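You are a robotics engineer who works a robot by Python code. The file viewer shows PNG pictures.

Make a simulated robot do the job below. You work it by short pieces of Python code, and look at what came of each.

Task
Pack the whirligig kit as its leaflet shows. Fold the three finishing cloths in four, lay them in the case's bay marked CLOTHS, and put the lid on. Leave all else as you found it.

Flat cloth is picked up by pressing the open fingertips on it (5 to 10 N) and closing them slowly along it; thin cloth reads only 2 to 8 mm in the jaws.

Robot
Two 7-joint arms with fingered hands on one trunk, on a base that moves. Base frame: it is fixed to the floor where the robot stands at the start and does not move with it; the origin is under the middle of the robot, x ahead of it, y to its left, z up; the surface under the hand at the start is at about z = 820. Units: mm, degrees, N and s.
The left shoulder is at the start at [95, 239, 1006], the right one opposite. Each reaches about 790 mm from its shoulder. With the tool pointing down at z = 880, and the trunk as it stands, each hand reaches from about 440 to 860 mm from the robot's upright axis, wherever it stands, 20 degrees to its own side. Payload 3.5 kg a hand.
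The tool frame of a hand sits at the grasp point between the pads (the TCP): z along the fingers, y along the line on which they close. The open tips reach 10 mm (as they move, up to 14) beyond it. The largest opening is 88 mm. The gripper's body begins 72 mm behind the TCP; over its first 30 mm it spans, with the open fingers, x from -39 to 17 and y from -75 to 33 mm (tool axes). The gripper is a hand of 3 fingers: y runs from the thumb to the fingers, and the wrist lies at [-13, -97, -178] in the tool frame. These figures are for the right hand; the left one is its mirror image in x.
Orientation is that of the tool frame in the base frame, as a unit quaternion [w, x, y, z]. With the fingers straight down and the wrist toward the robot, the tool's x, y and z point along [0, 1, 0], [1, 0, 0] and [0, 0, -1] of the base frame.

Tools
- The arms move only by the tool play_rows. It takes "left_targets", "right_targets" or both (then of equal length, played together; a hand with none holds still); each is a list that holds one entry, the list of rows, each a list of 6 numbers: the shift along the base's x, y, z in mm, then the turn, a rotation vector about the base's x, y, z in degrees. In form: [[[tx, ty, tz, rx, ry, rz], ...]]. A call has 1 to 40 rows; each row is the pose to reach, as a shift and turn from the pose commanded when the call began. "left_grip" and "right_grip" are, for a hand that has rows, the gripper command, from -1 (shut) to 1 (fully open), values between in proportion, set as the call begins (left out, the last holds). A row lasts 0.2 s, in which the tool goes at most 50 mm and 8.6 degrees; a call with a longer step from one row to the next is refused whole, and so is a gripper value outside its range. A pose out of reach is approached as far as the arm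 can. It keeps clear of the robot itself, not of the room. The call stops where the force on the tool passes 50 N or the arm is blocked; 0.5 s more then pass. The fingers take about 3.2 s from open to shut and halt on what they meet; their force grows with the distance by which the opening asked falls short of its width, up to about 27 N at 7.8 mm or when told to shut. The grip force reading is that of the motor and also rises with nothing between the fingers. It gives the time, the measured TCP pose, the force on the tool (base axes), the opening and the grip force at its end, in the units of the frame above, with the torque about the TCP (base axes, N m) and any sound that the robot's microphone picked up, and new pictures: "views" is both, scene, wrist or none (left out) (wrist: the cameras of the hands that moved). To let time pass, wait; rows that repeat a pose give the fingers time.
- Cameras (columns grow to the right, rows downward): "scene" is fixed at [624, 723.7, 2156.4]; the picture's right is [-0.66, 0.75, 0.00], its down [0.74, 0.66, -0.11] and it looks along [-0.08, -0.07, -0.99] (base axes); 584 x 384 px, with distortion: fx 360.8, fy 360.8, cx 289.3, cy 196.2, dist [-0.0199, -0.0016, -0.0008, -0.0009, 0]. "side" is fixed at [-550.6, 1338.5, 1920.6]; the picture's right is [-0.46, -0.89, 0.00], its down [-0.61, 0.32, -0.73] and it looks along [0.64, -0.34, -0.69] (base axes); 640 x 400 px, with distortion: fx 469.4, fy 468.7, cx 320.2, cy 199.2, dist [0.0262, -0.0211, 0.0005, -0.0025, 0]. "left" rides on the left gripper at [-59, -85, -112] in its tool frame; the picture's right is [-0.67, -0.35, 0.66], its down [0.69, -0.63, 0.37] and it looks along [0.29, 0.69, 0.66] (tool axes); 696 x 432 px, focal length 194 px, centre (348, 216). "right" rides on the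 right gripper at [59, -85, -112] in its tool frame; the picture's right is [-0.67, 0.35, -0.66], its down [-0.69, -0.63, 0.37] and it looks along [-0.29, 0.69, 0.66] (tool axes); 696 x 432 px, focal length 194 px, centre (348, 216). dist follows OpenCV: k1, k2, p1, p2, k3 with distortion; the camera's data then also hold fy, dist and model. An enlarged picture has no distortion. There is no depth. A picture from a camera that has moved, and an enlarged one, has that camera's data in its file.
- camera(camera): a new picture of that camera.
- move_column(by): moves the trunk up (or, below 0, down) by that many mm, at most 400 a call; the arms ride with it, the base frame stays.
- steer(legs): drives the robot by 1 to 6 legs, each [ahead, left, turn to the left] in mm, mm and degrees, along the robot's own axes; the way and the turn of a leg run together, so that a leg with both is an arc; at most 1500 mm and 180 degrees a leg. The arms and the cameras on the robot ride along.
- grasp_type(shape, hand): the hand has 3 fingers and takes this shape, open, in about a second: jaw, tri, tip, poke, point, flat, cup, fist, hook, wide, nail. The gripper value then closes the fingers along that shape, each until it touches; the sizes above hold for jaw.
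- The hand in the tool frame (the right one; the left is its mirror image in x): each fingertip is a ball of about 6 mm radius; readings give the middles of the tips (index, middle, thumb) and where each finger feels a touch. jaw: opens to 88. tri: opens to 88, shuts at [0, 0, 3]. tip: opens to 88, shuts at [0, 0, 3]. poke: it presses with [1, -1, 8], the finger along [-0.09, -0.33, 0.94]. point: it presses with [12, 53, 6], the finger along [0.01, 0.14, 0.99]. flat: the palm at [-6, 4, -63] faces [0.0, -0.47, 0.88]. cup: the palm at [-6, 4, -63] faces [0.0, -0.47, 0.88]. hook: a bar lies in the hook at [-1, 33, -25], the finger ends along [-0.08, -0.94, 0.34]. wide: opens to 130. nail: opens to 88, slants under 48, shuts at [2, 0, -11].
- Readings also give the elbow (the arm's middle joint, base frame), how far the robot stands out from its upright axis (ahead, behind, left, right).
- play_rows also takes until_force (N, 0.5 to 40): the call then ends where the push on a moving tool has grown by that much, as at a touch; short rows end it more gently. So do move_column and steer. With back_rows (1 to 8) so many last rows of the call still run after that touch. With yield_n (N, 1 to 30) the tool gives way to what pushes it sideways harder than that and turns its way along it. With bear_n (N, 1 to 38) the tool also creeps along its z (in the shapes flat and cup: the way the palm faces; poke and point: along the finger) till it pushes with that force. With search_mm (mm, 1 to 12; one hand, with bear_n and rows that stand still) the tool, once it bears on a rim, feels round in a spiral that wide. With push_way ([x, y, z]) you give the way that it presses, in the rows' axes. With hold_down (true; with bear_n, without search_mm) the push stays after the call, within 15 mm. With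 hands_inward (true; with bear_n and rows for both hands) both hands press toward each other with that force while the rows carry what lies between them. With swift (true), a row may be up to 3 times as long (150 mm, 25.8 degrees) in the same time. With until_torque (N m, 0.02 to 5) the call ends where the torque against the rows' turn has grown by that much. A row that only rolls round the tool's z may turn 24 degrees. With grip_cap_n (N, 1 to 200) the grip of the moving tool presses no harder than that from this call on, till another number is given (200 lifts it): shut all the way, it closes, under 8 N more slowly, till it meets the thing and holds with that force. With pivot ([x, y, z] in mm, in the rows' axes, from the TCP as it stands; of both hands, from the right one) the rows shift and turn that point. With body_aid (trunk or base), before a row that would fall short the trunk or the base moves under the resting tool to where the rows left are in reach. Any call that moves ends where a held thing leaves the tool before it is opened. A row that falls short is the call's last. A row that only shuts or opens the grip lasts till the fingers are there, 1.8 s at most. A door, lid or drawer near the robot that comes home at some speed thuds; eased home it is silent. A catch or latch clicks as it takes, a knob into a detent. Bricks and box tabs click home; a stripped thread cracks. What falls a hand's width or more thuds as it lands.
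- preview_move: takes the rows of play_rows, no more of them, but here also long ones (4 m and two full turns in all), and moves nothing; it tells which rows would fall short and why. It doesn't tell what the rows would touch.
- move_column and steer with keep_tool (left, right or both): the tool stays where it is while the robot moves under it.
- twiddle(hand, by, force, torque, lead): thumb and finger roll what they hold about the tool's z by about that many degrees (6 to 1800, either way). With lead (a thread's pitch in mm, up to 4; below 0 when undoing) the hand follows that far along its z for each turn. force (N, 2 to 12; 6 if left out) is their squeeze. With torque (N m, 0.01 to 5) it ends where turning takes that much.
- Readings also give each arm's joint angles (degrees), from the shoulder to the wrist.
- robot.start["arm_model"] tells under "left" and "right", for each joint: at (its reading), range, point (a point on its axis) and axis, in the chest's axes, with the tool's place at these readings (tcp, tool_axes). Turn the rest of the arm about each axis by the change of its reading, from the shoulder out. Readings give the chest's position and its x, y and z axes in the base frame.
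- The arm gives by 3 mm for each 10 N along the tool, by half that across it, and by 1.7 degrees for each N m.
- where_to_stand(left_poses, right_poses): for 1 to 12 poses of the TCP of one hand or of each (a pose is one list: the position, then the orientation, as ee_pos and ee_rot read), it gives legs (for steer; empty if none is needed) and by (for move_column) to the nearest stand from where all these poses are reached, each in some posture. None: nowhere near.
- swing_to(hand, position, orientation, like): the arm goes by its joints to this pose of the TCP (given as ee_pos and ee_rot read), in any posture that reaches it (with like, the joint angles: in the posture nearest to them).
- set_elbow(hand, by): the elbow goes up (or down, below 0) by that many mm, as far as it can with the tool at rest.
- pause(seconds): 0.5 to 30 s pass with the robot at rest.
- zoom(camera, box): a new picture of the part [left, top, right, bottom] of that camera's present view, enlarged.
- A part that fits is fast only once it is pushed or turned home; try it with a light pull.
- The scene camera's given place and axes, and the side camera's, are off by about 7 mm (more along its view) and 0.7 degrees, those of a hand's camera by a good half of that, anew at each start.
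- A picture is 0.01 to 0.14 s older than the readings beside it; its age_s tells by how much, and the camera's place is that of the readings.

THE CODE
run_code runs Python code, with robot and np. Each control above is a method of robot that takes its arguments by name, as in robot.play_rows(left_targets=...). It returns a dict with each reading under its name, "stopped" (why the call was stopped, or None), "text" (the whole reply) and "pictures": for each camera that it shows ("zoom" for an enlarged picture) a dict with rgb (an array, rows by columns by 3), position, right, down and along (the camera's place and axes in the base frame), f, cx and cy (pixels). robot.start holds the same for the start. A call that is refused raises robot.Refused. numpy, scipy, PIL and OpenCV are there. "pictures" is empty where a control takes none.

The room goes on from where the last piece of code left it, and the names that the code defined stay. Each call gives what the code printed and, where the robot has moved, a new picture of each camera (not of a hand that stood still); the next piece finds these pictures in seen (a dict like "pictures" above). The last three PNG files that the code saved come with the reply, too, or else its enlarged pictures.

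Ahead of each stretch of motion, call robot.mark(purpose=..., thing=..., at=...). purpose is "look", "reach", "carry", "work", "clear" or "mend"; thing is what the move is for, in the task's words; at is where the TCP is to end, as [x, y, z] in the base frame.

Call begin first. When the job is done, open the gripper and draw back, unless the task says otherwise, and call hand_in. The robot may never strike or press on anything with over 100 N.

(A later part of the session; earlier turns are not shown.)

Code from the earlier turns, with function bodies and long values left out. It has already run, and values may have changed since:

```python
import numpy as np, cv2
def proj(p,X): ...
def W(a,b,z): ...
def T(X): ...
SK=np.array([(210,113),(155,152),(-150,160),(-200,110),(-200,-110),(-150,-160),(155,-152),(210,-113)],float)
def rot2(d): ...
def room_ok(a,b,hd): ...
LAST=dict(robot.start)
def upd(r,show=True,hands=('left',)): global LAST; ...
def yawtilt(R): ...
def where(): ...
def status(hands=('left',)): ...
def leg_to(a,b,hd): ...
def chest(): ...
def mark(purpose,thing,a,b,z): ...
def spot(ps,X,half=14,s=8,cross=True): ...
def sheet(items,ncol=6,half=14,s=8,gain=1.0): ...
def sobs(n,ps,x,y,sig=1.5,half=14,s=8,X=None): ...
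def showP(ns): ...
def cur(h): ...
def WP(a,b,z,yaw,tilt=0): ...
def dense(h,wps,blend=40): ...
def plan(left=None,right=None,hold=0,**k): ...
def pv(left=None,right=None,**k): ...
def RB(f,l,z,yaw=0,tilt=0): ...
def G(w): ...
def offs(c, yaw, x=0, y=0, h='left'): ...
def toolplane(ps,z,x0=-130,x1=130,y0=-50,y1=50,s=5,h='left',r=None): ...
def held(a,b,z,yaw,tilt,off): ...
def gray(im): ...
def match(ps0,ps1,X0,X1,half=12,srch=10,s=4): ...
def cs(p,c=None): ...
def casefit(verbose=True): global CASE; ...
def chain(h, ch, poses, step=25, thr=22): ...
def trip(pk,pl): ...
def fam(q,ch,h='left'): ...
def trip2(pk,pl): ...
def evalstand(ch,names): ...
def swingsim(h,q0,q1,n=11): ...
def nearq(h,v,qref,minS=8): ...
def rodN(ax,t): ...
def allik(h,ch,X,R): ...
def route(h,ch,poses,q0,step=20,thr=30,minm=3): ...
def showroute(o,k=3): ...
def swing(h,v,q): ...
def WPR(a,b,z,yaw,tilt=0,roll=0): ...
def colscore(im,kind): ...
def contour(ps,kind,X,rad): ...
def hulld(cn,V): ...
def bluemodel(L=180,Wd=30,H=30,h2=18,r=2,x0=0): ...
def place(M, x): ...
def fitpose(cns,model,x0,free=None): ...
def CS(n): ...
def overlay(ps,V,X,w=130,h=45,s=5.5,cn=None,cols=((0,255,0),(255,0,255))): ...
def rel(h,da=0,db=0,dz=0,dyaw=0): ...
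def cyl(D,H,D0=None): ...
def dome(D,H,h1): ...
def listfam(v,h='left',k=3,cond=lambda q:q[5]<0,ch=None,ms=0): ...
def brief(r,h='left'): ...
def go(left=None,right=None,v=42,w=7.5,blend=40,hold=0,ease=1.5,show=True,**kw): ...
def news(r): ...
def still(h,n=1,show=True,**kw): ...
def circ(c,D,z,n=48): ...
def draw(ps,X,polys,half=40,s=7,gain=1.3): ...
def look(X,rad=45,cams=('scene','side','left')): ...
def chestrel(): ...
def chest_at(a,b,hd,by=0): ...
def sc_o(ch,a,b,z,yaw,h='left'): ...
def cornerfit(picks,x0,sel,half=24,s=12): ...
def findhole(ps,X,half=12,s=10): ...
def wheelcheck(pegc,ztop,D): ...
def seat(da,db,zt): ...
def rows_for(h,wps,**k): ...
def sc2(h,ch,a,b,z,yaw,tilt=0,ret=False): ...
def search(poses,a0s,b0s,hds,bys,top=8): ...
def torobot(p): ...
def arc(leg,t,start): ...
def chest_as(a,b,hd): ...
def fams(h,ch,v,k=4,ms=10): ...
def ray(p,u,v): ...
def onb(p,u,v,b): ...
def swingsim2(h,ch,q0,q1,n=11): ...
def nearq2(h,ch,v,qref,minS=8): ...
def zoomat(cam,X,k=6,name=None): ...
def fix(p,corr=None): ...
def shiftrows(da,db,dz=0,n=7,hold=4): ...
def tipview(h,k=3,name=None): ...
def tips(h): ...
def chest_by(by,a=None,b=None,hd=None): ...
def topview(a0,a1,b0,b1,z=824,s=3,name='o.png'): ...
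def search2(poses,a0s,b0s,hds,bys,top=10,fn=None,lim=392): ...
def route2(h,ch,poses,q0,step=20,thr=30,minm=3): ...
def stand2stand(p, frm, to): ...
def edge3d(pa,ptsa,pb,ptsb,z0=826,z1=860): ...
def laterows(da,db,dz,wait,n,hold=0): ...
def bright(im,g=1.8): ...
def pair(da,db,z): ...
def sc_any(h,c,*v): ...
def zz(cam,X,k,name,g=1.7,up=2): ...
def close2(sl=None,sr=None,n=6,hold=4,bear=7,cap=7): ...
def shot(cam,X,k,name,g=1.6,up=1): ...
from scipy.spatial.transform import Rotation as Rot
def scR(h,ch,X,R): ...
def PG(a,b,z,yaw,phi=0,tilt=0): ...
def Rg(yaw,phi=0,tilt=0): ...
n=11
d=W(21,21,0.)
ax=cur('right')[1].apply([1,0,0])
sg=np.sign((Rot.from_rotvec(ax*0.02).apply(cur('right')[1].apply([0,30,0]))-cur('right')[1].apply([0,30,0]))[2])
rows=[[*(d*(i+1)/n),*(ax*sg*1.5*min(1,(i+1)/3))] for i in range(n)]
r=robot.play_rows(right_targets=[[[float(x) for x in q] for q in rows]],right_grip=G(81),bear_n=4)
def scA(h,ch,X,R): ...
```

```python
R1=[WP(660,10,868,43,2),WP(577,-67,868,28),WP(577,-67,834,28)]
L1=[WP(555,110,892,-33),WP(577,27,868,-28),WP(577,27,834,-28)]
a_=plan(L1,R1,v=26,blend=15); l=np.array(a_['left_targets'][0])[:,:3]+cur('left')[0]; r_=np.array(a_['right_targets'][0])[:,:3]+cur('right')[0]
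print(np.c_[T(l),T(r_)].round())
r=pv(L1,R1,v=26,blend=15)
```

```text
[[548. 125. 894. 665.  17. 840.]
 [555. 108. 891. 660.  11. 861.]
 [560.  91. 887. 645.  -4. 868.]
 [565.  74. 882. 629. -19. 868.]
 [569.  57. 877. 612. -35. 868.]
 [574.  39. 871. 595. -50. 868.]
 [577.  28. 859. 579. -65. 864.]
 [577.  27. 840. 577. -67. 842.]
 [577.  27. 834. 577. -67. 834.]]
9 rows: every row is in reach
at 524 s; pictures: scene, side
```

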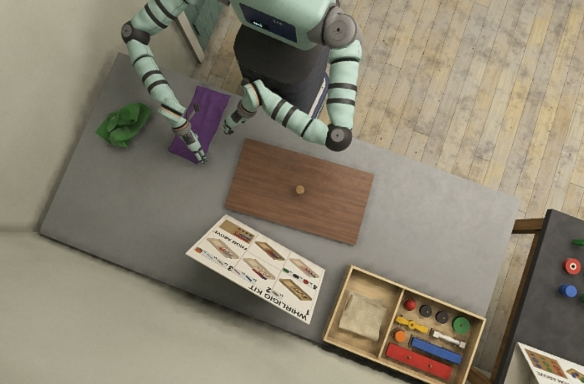

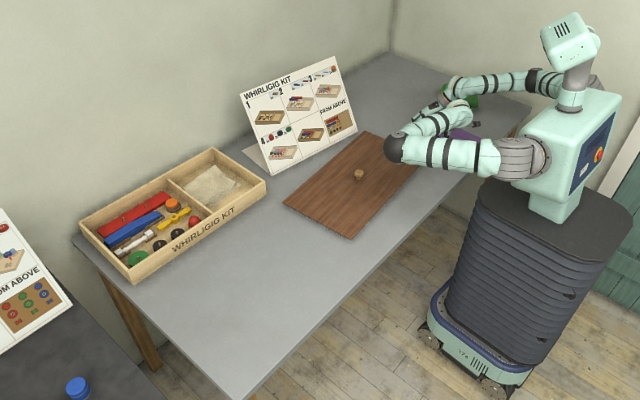

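```python
R1=[WP(669,21,870,44,2),WP(577,-67,870,28),WP(577,-67,835,28)]
mark('reach','purple finishing cloth',577,-20,835)
go(L1[:2]+[WP(577,27,835,-28)],R1,v=26,blend=12,left_grip=G(43),right_grip=G(43))
topview(390,820,-220,220,s=2.2)
pc=shot('left',(577,0,830),1.3,'c.png',up=1.5);pb=shot('right',(577,-40,830),1.3,'b.png',up=1.5); print(tips('left'),tips('right'))
```

```text
t 526.1 stopped: None base [132.1 159.9  -3.5] chest z 1130.2
  left [577.3  26.6 834.8] yaw/tilt/roll (np.float64(-28.2), -0.0, 0.2) F [ 1.3 -0.3 -1.5] w 43.1 gf 0.0 q [ 80  20 -78  99  62 -90 103] elbow [ 512.  371. 1041.]
  right [577.4 -67.6 834. ] yaw/tilt/roll (np.float64(28.0), 0.7, 0.1) F [-1.6 -0.9  1. ] w 42.3 gf 0.2 q [ 45  70 -51 124  64 -62  54] elbow [ 316. -347. 1050.]
[[598.8   9.8 831.9]
 [606.4  22.6 832.2]
 [552.8  39.6 833.7]] [[599.1 -49.6 831.7]
 [604.9 -62.3 829.6]
 [552.6 -80.6 831.3]]
at 526 s; pictures: scene, right, left, side, o.png, c.png, b.png
```

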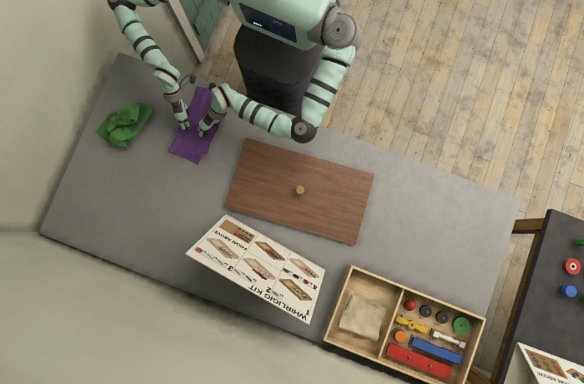

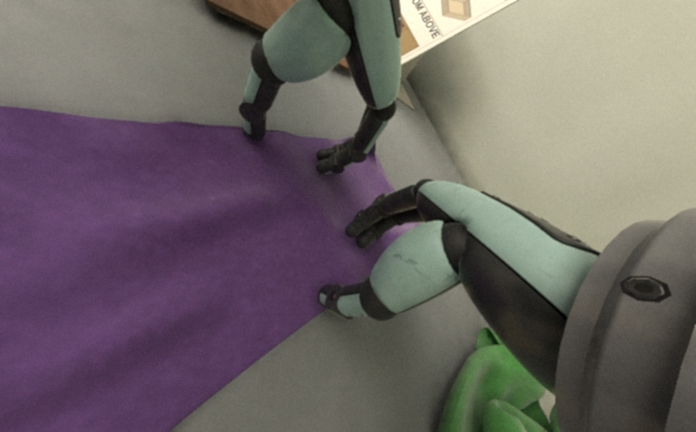

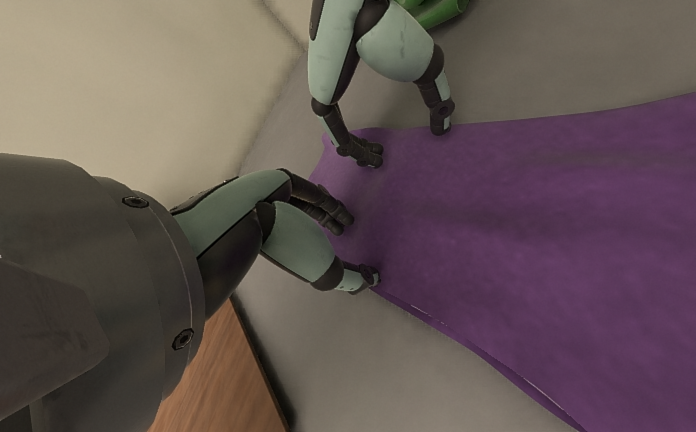

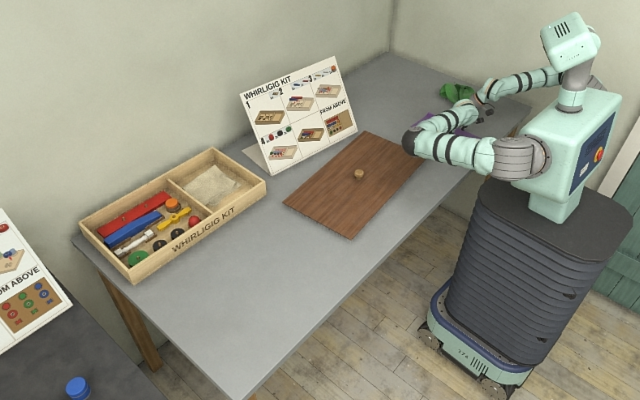

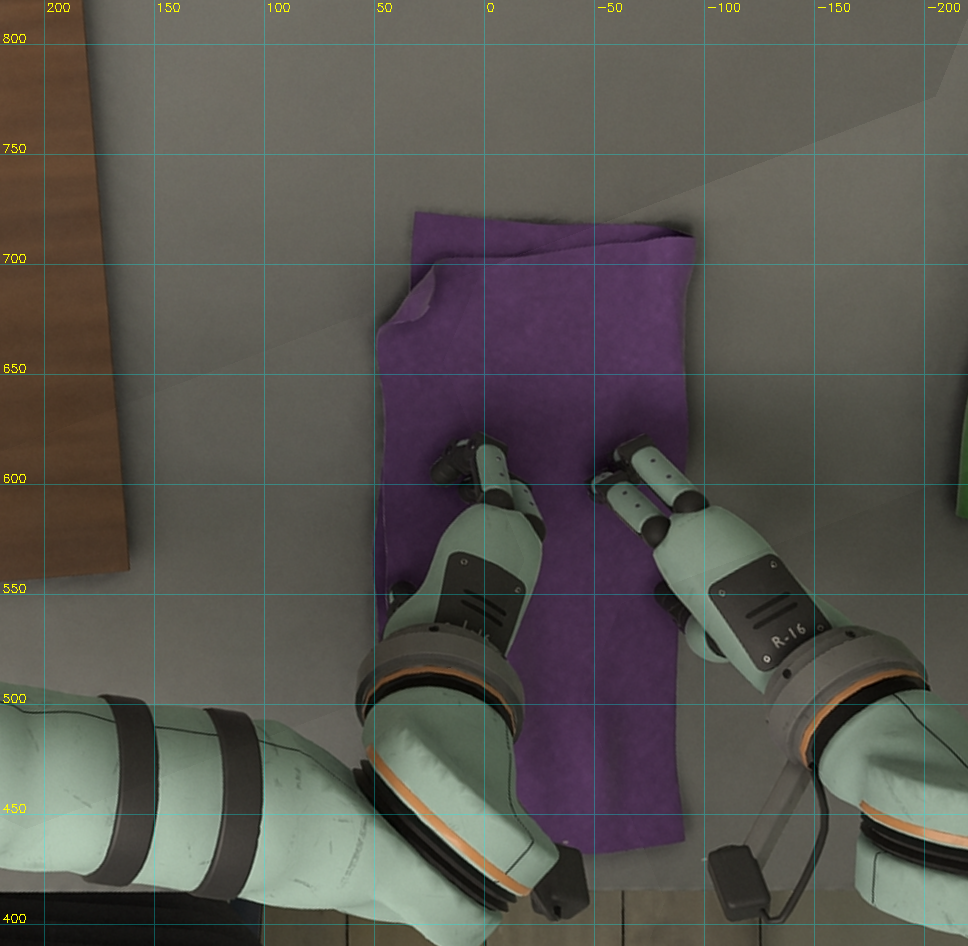

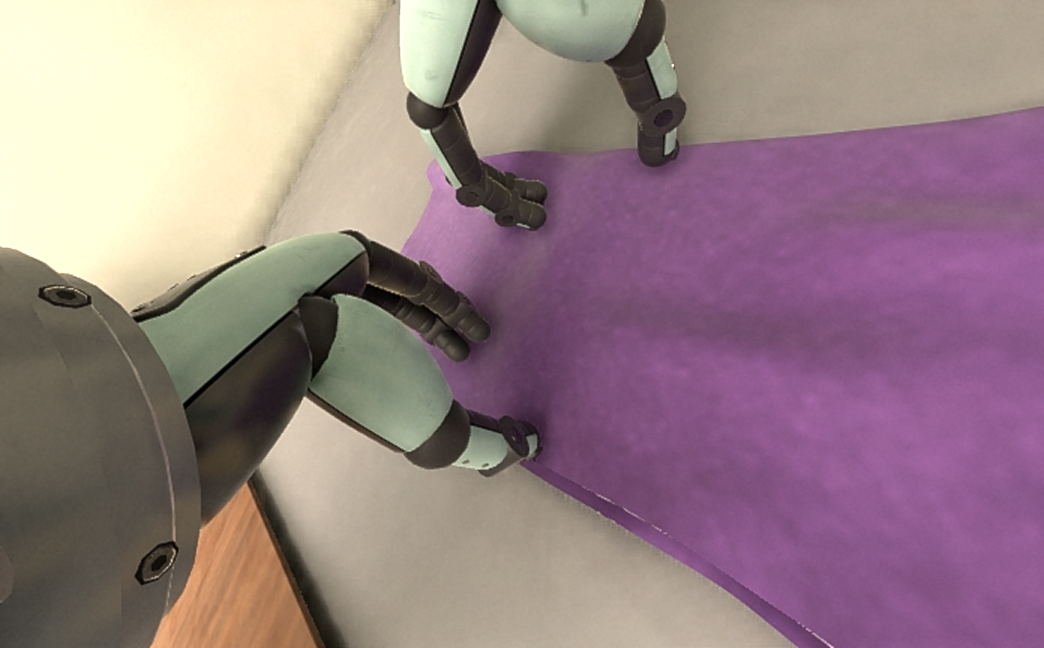

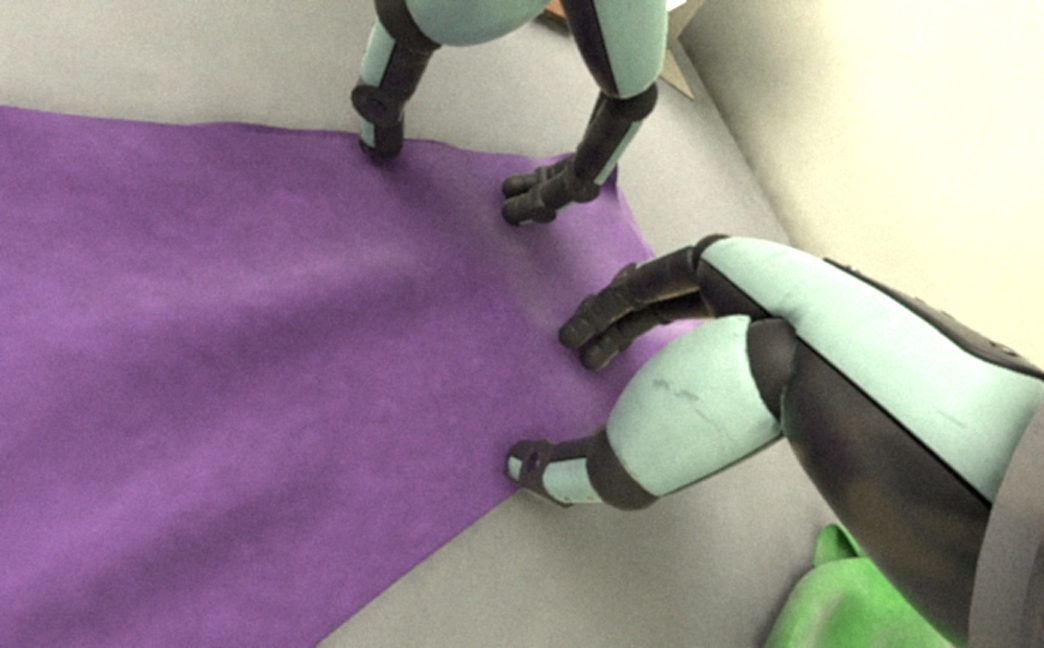

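```python
mark('work','purple finishing cloth',577,-20,831)
still(['left','right'],3,bear_n=7,show=False)
close2((0,-8),(0,8),n=7,hold=4)
pc=shot('left',(577,0,830),1.6,'c.png',up=1.5);pb=shot('right',(577,-40,830),1.6,'b.png',up=1.5)
```

```text
t 529.9 stopped: None base [132.1 159.9  -3.5] chest z 1130.2
  left [576.6  17.9 832. ] yaw/tilt/roll (np.float64(-28.2), 0.0, 0.0) F [-1.4 -1.5  6.2] w 0.0 gf 7.0 q [ 80  18 -78  97  61 -90 103] elbow [ 510.  362. 1038.]
  right [577.5 -58.9 832.7] yaw/tilt/roll (np.float64(28.0), 0.6, 0.2) F [-1.1  2.5  6.4] w 0.0 gf 7.0 q [ 45  69 -51 124  64 -63  55] elbow [ 321. -344. 1044.]
left tips [[-5.2, 0.0, 2.7], [9.2, 1.7, 2.8], [0.5, -13.3, 2.5]]
right tips [[6.6, 4.1, 4.0], [-9.5, 3.0, 5.2], [0.8, -9.0, 3.6]]
at 530 s; pictures: scene, right, left, side, c.png, b.png
```

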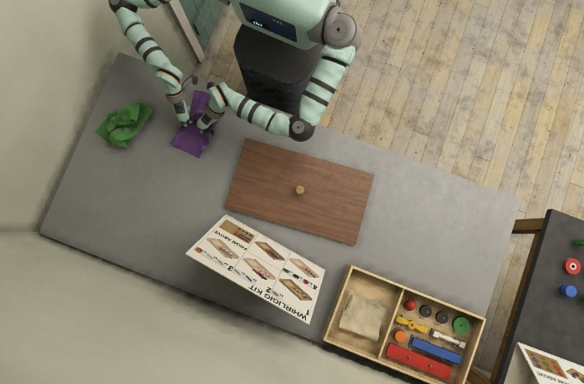

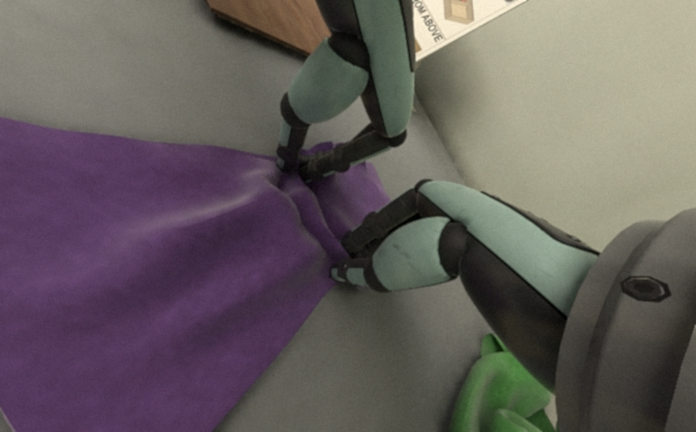

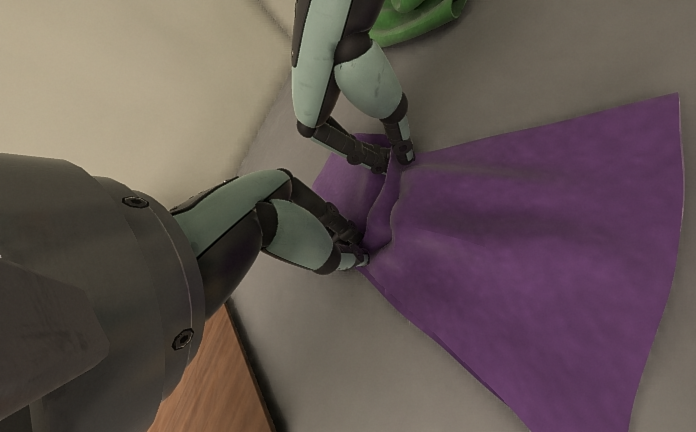

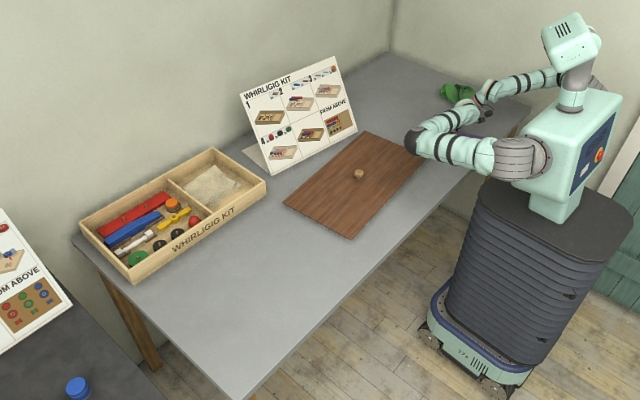

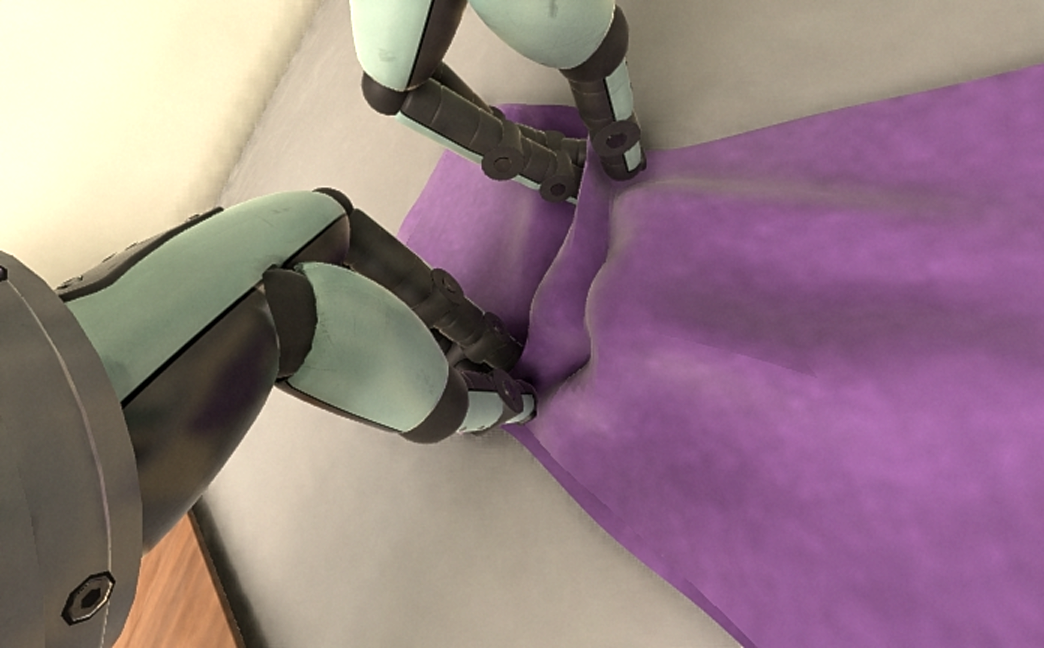

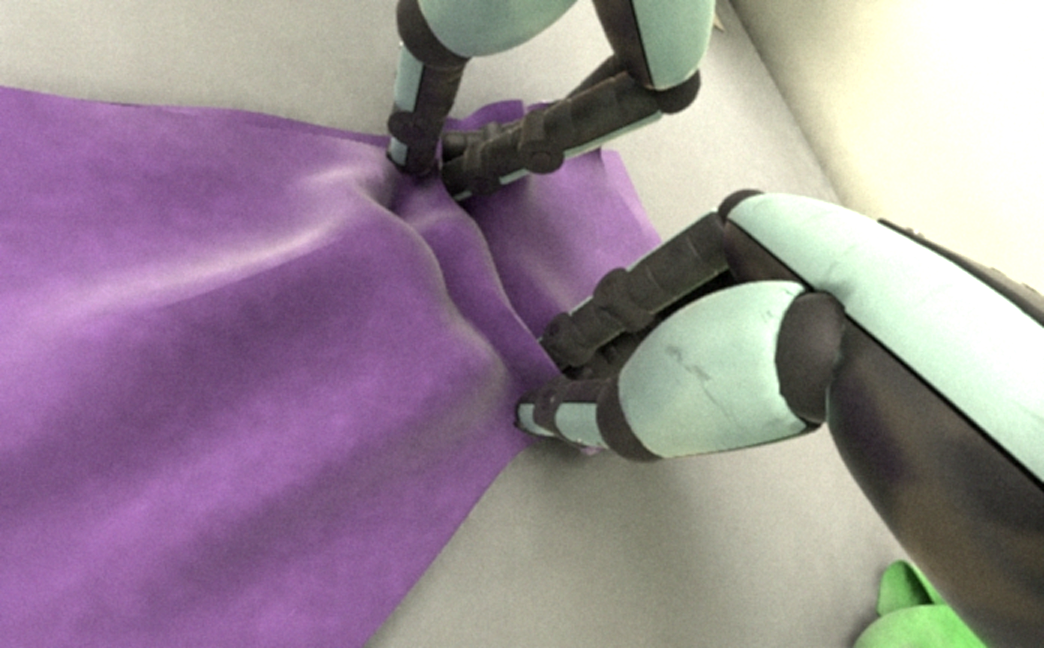

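```python
def pair(a,b,z,tilt=0,sp=77,yaw=28): return WP(a,b+sp/2,z,-yaw,tilt),WP(a,b-sp/2,z,yaw,tilt)
def pairs(pts,**k):
    P_=[pair(*p,**k) for p in pts]; return [p[0] for p in P_],[p[1] for p in P_]
L1,R1=pairs([(580,-18,900,0),(600,0,970,5),(680,90,1040,15)])
r=pv(L1,R1,v=22)
if 'every row' in r['text']:
    mark('carry','purple finishing cloth',680,90,1040)
    go(L1,R1,v=22,hold=1)
    print(LAST['left_fingertips'],LAST['right_fingertips'])
    pa=shot('side',(680,90,980),6,'a.png',up=1.5);pc=shot('left',(680,90,980),2,'c.png',up=1.5);pb=shot('right',(680,90,980),2,'b.png',up=1.5)
```

```text
15 rows: every row is in reach
t 534.6 stopped: None base [132.1 159.9  -3.5] chest z 1130.2
  left [ 680.2  129.  1036.8] yaw/tilt/roll (np.float64(-27.9), 15.0, -0.1) F [-0.3 -2.8 -1.6] w 0.0 gf 7.0 q [ 87  45 -58 111  72 -88  86] elbow [ 513.  485. 1129.]
  right [ 680.5   50.4 1037.7] yaw/tilt/roll (np.float64(28.0), 14.8, -0.1) F [ 0.1  0.1 -1.5] w 0.0 gf 7.3 q [ 77  56 -48 113  78 -78  65] elbow [ 431. -270. 1110.]
[[-6.2, 2.2, 3.4], [9.6, 0.6, 3.6], [0.1, -8.9, 3.9]] [[5.7, 3.9, 4.5], [-9.5, 3.0, 5.2], [0.8, -9.0, 3.6]]
at 535 s; pictures: scene, right, left, side, a.png, c.png, b.png
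```

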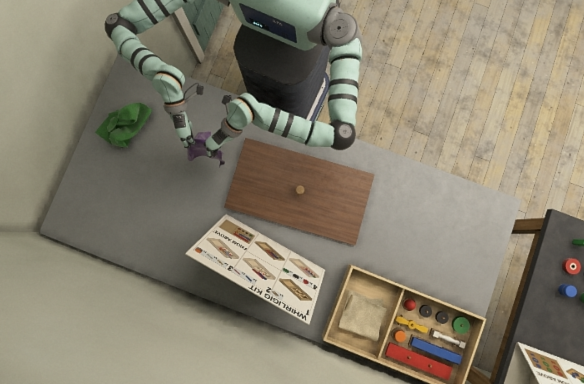

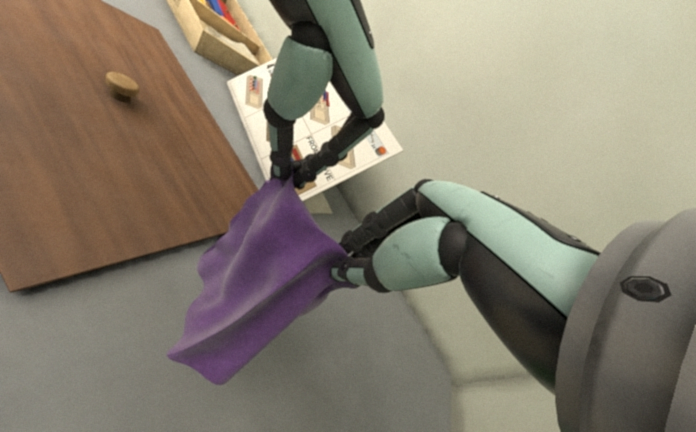

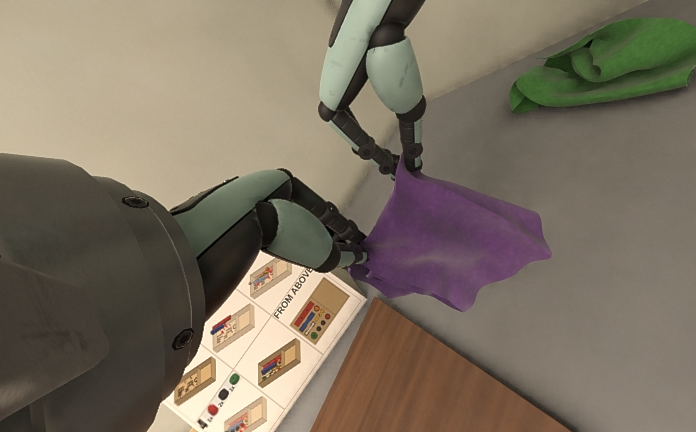

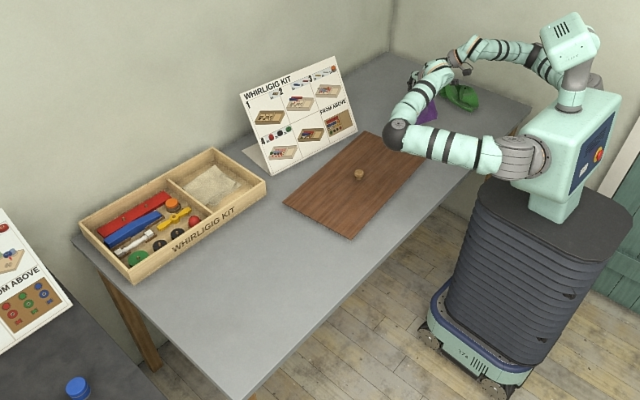

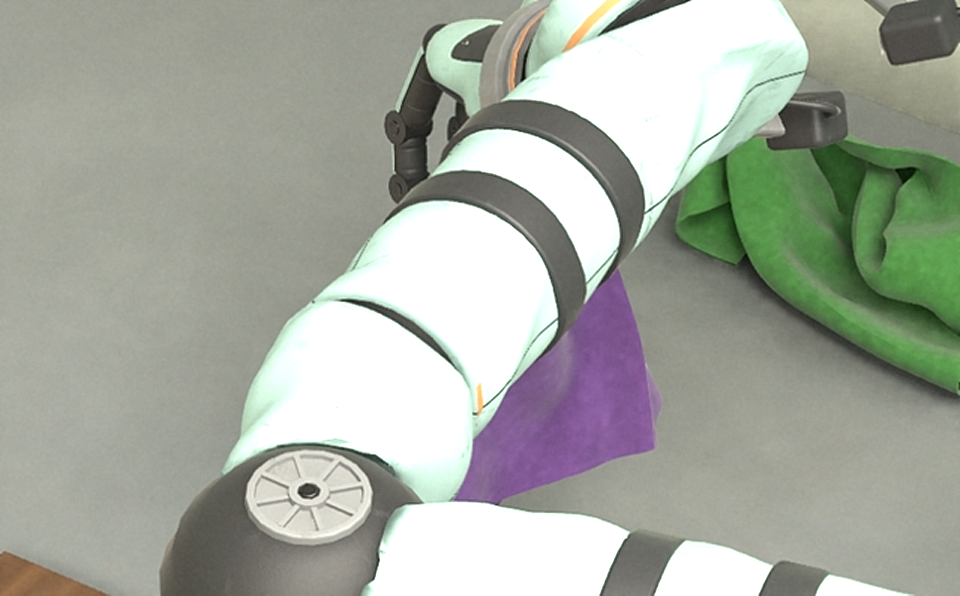

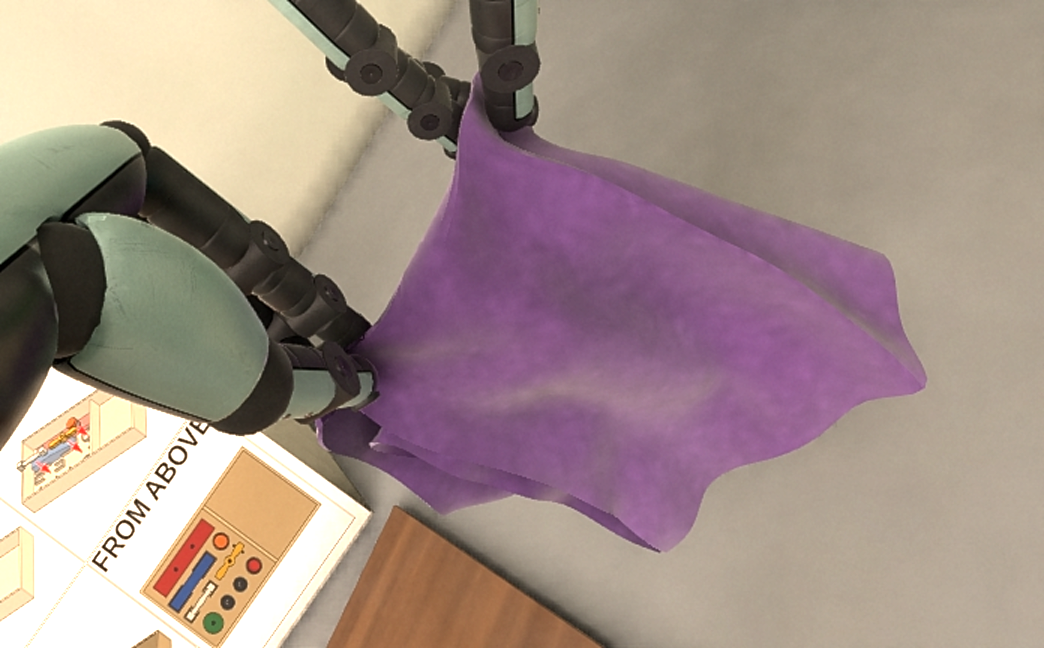

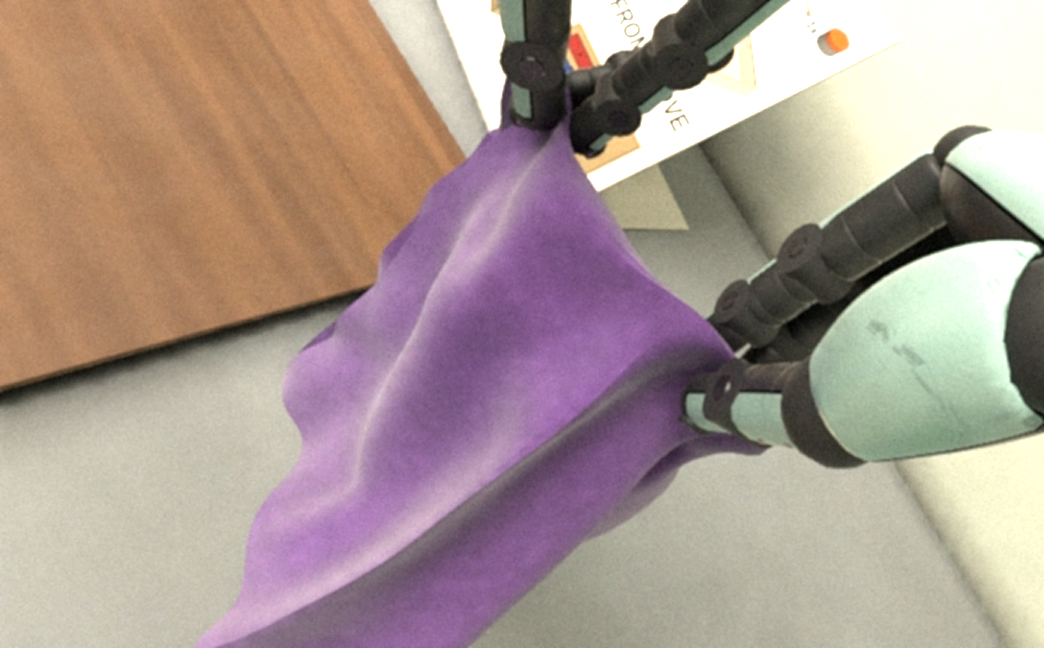

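```python
ps=shot('scene',(680,90,980),6,'s.png',up=2,g=1.9)
for nm,ul,ur in (('pleat tip',(926,380),None),('near-right',(888,258),None),('near-left',(663,550),None),('far-left',(443,513),None),('inner fold',(325,440),None)):
    o,d=ray(pc,ul[0]/1.5,ul[1]/1.5)
    print(nm,[(T(o+d*t).round().astype(int).tolist(),(np.array(proj(ps,o+d*t))*2).round().astype(int).tolist()) for t in (160,190,220,250,280)])
pc2=shot('left',(690,150,1000),5,'c.png',up=1.5)
```

```text
pleat tip [([591, 77, 977], [663, 88]), ([599, 67, 950], [640, 127]), ([606, 56, 923], [617, 165]), ([614, 46, 896], [595, 201]), ([621, 35, 869], [574, 235])]
near-right [([600, 59, 989], [582, 80]), ([609, 45, 964], [545, 118]), ([618, 31, 939], [509, 155]), ([627, 17, 914], [475, 190]), ([636, 3, 889], [441, 224])]
near-left [([619, 129, 977], [797, 240]), ([631, 128, 950], [794, 304]), ([644, 128, 922], [792, 366]), ([657, 127, 895], [790, 425]), ([669, 126, 868], [788, 481])]
far-left [([654, 149, 1001], [799, 360]), ([674, 152, 978], [798, 445]), ([693, 155, 955], [796, 528]), ([713, 158, 933], [794, 608]), ([732, 161, 910], [793, 686])]
inner fold [([678, 150, 1025], [754, 418]), ([701, 153, 1007], [744, 516]), ([725, 156, 989], [735, 611]), ([749, 159, 971], [725, 704]), ([773, 162, 953], [717, 795])]
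at 535 s; pictures: s.png, c.png
```

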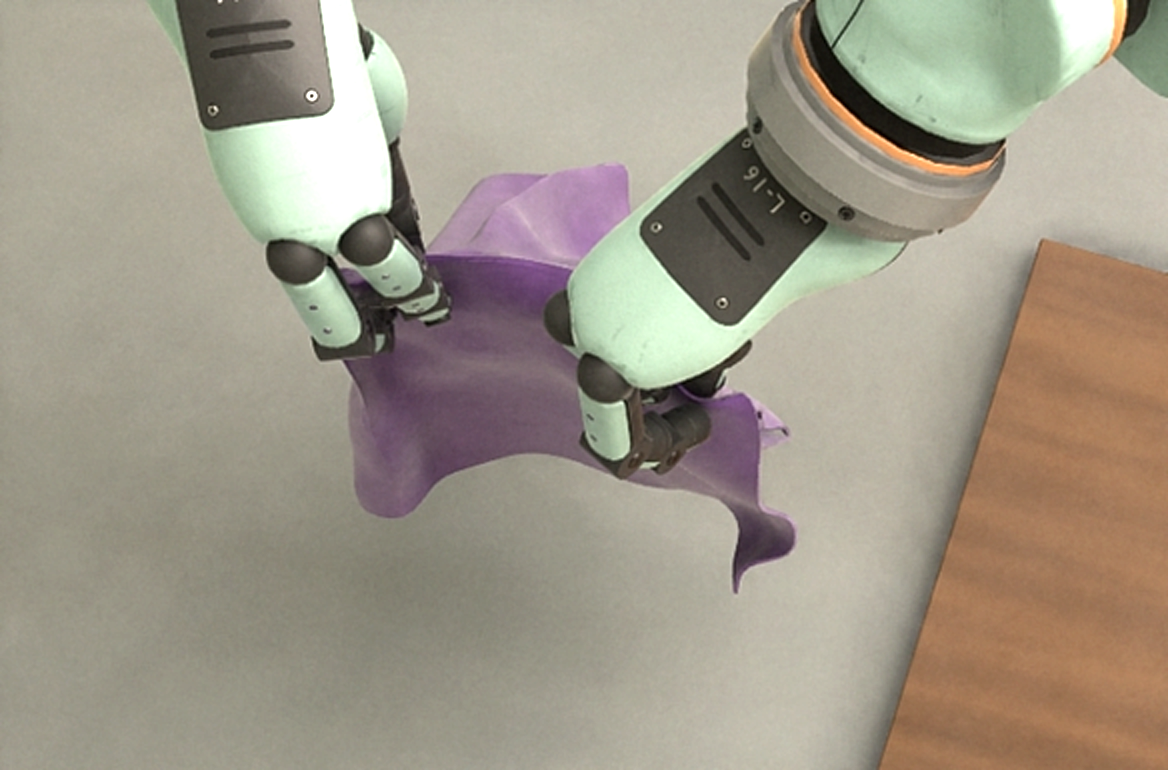

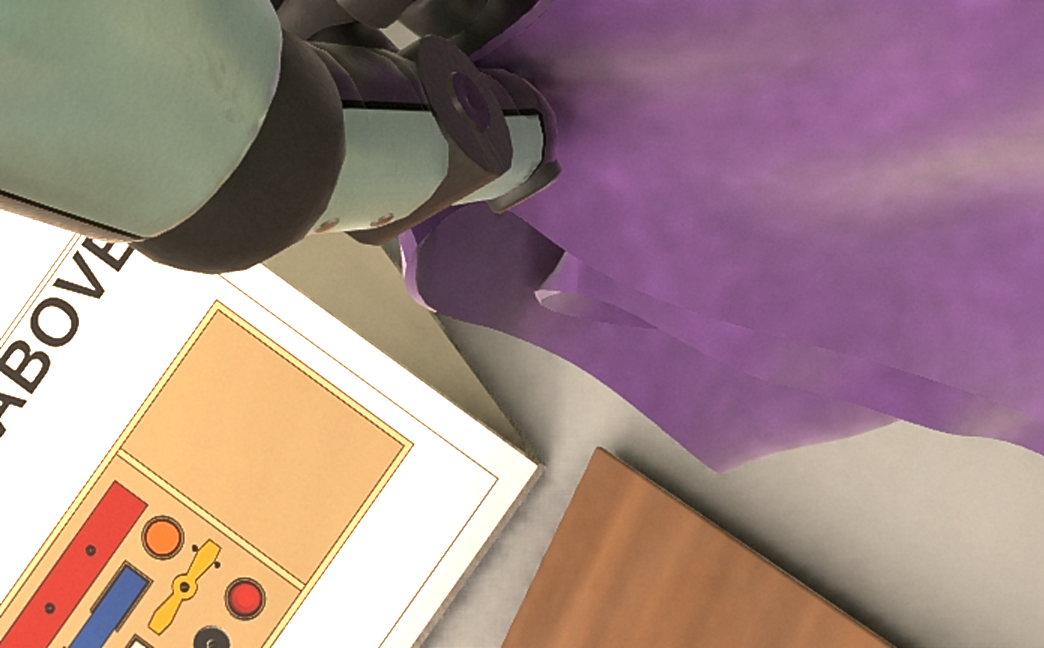

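```python
for by in (-110,-130):
    c1=chest_by(by); c2=chest_by(by,208,793,0)
    print(by,'hold',scR('left',c1,(680,129,1037),Rg(-28,0,15)),scR('right',c1,(680,50,1037),Rg(28,0,15)))
    for v in [(900,1030,30),(1070,1000,50),(1080,965,50),(1030,935,40),(985,895,25),(950,856,10)]:
        print('   ',v,scA('left',c2,(v[0],831,v[1]),Rg(-28,0,v[2])),(scA('right',c2,(v[0],755,v[1]),Rg(28,0,v[2])) or [None])[0])
pd=shot('side',(300,160,850),2.5,'a.png',up=1.5)
```

```text
-110 hold (59, array([ 111.,   51.,  -49.,  114.,   96., -105.,   94.]), array([ 567.,  471., 1074.])) (55, array([  97.,   57.,  -32.,  116.,  101., -105.,   76.]), array([ 504., -258., 1024.]))
    (900, 1030, 30) (69, array([100.,  52., -48.,  96.,  71., -69.,  61.]), array([ 620., 1152., 1023.])) 68
    (1070, 1000, 50) (34, array([114.,  38., -90.,  47.,   0.,  -5., 109.]), array([ 644., 1064., 1054.])) 32
    (1080, 965, 50) (24, array([111.,  34., -91.,  41., 120.,   4., -17.]), array([ 648., 1049., 1031.])) 22
    (1030, 935, 40) (57, array([109.,  44., -85.,  63.,  41., -18.,  70.]), array([ 639., 1100., 1036.])) 56
    (985, 895, 25) (65, array([103.,  45., -72.,  71.,  68., -40.,  49.]), array([ 636., 1114., 1014.])) 64
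    (950, 856, 10) (64, array([106.,  44., -77.,  71.,  85., -52.,  46.]), array([ 639., 1102., 1026.])) 63
-130 hold (52, array([ 118.,   52.,  -50.,  113.,  101., -107.,   95.]), array([ 572.,  469., 1070.])) (57, array([ 104.,   60.,  -35.,  115.,  106., -104.,   78.]), array([ 509., -261., 1026.]))
    (900, 1030, 30) (63, array([107.,  55., -51.,  96.,  75., -69.,  63.]), array([ 626., 1156., 1025.])) 62
    (1070, 1000, 50) (41, array([119.,  42., -90.,  52.,  23.,  -8.,  88.]), array([ 650., 1075., 1044.])) 39
    (1080, 965, 50) (34, array([115.,  39., -90.,  48.,  -9.,  -6., 118.]), array([ 655., 1065., 1023.])) 33
    (1030, 935, 40) (60, array([110.,  47., -78.,  67.,  49., -23.,  62.]), array([ 646., 1111., 1012.])) 60
    (985, 895, 25) (60, array([110.,  49., -77.,  75.,  71., -40.,  52.]), array([ 642., 1120., 1015.])) 60
    (950, 856, 10) (60, array([110.,  46., -76.,  74.,  87., -56.,  48.]), array([ 646., 1109., 1012.])) 60
at 535 s; pictures: a.png
```

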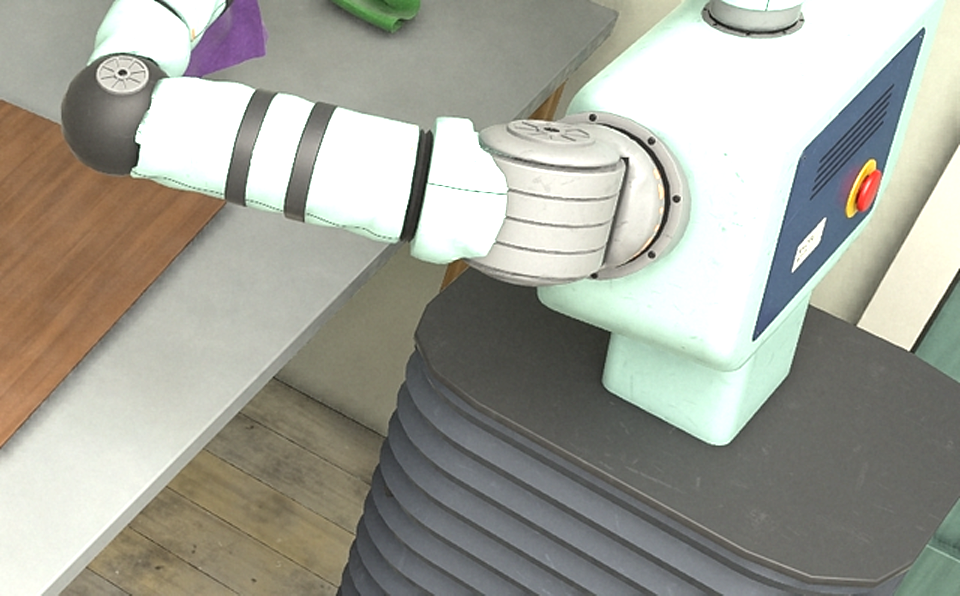

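```python
mark('carry','purple finishing cloth',755,757,1037)
r=robot.move_column(by=-140,keep_tool='both'); upd(r,True,['left','right']); news(r)
print(LAST['left_fingertips'],LAST['right_fingertips'], LAST['trunk travel left (down, up)'])
pd=shot('side',(400,160,850),2,'a.png',up=1.5)
```

```text
t 538.2 stopped: None base [132.1 159.9  -3.5] chest z 971.6
  left [ 679.5  128.8 1038. ] yaw/tilt/roll (np.float64(-27.9), 15.2, -0.1) F [ 1.3 -2.7 -0.9] w 0.0 gf 7.1 q [ 121   52  -50  111  103 -108   95] elbow [ 568.  468. 1070.]
  right [ 679.6   51.  1039.3] yaw/tilt/roll (np.float64(27.9), 14.9, -0.1) F [-0.1  0.  -0.4] w 0.0 gf 6.5 q [ 111   64  -41  114  108 -100   76] elbow [ 496. -265. 1045.]
[[-6.2, 2.2, 3.4], [9.6, 0.6, 3.6], [0.1, -8.9, 3.9]] [[5.7, 3.9, 4.5], [-9.5, 3.0, 5.2], [0.8, -9.0, 3.6]] [-68.0, 387.0]
at 539 s; pictures: scene, side, a.png
```

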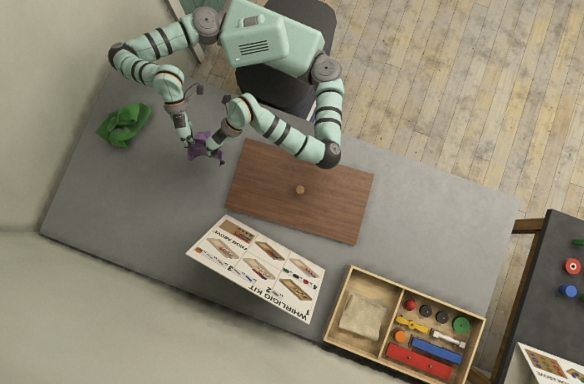

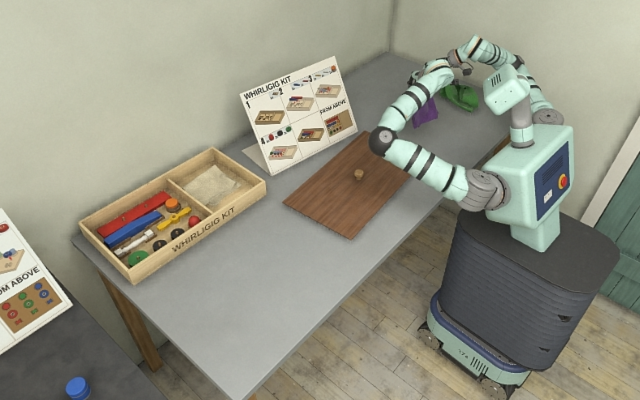

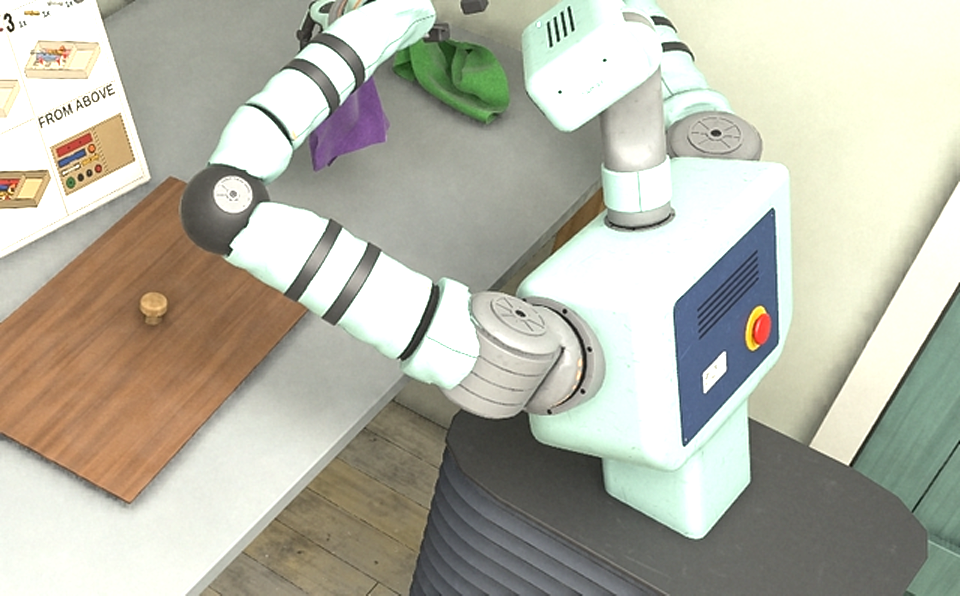

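```python
r=robot.steer(legs=[leg_to(208,793,0)]); upd(r,True,['left','right']); news(r)
print(LAST['left_fingertips'],LAST['right_fingertips'])
pd=shot('side',(650,793,880),2,'a.png',up=1.5)
```

```text
t 543.2 stopped: None base [199.7 799.3   1.5] chest z 971.5
  left [ 749.5  814.2 1037.3] yaw/tilt/roll (np.float64(-23.0), 15.0, -0.1) F [-0.3 -1.9  0.6] w 0.0 gf 7.6 q [ 120   52  -50  111  103 -107   95] elbow [ 610. 1144. 1070.]
  right [ 756.1  736.3 1038. ] yaw/tilt/roll (np.float64(32.7), 14.9, -0.1) F [-1.4  1.4  1.1] w 0.0 gf 7.0 q [ 111   64  -41  114  108 -100   76] elbow [ 599.  407. 1044.]
[[-6.2, 2.2, 3.4], [9.6, 0.6, 3.6], [0.1, -8.9, 3.9]] [[5.7, 3.9, 4.5], [-9.5, 3.0, 5.2], [0.8, -9.0, 3.6]]
at 544 s; pictures: scene, right, left, side, a.png
```

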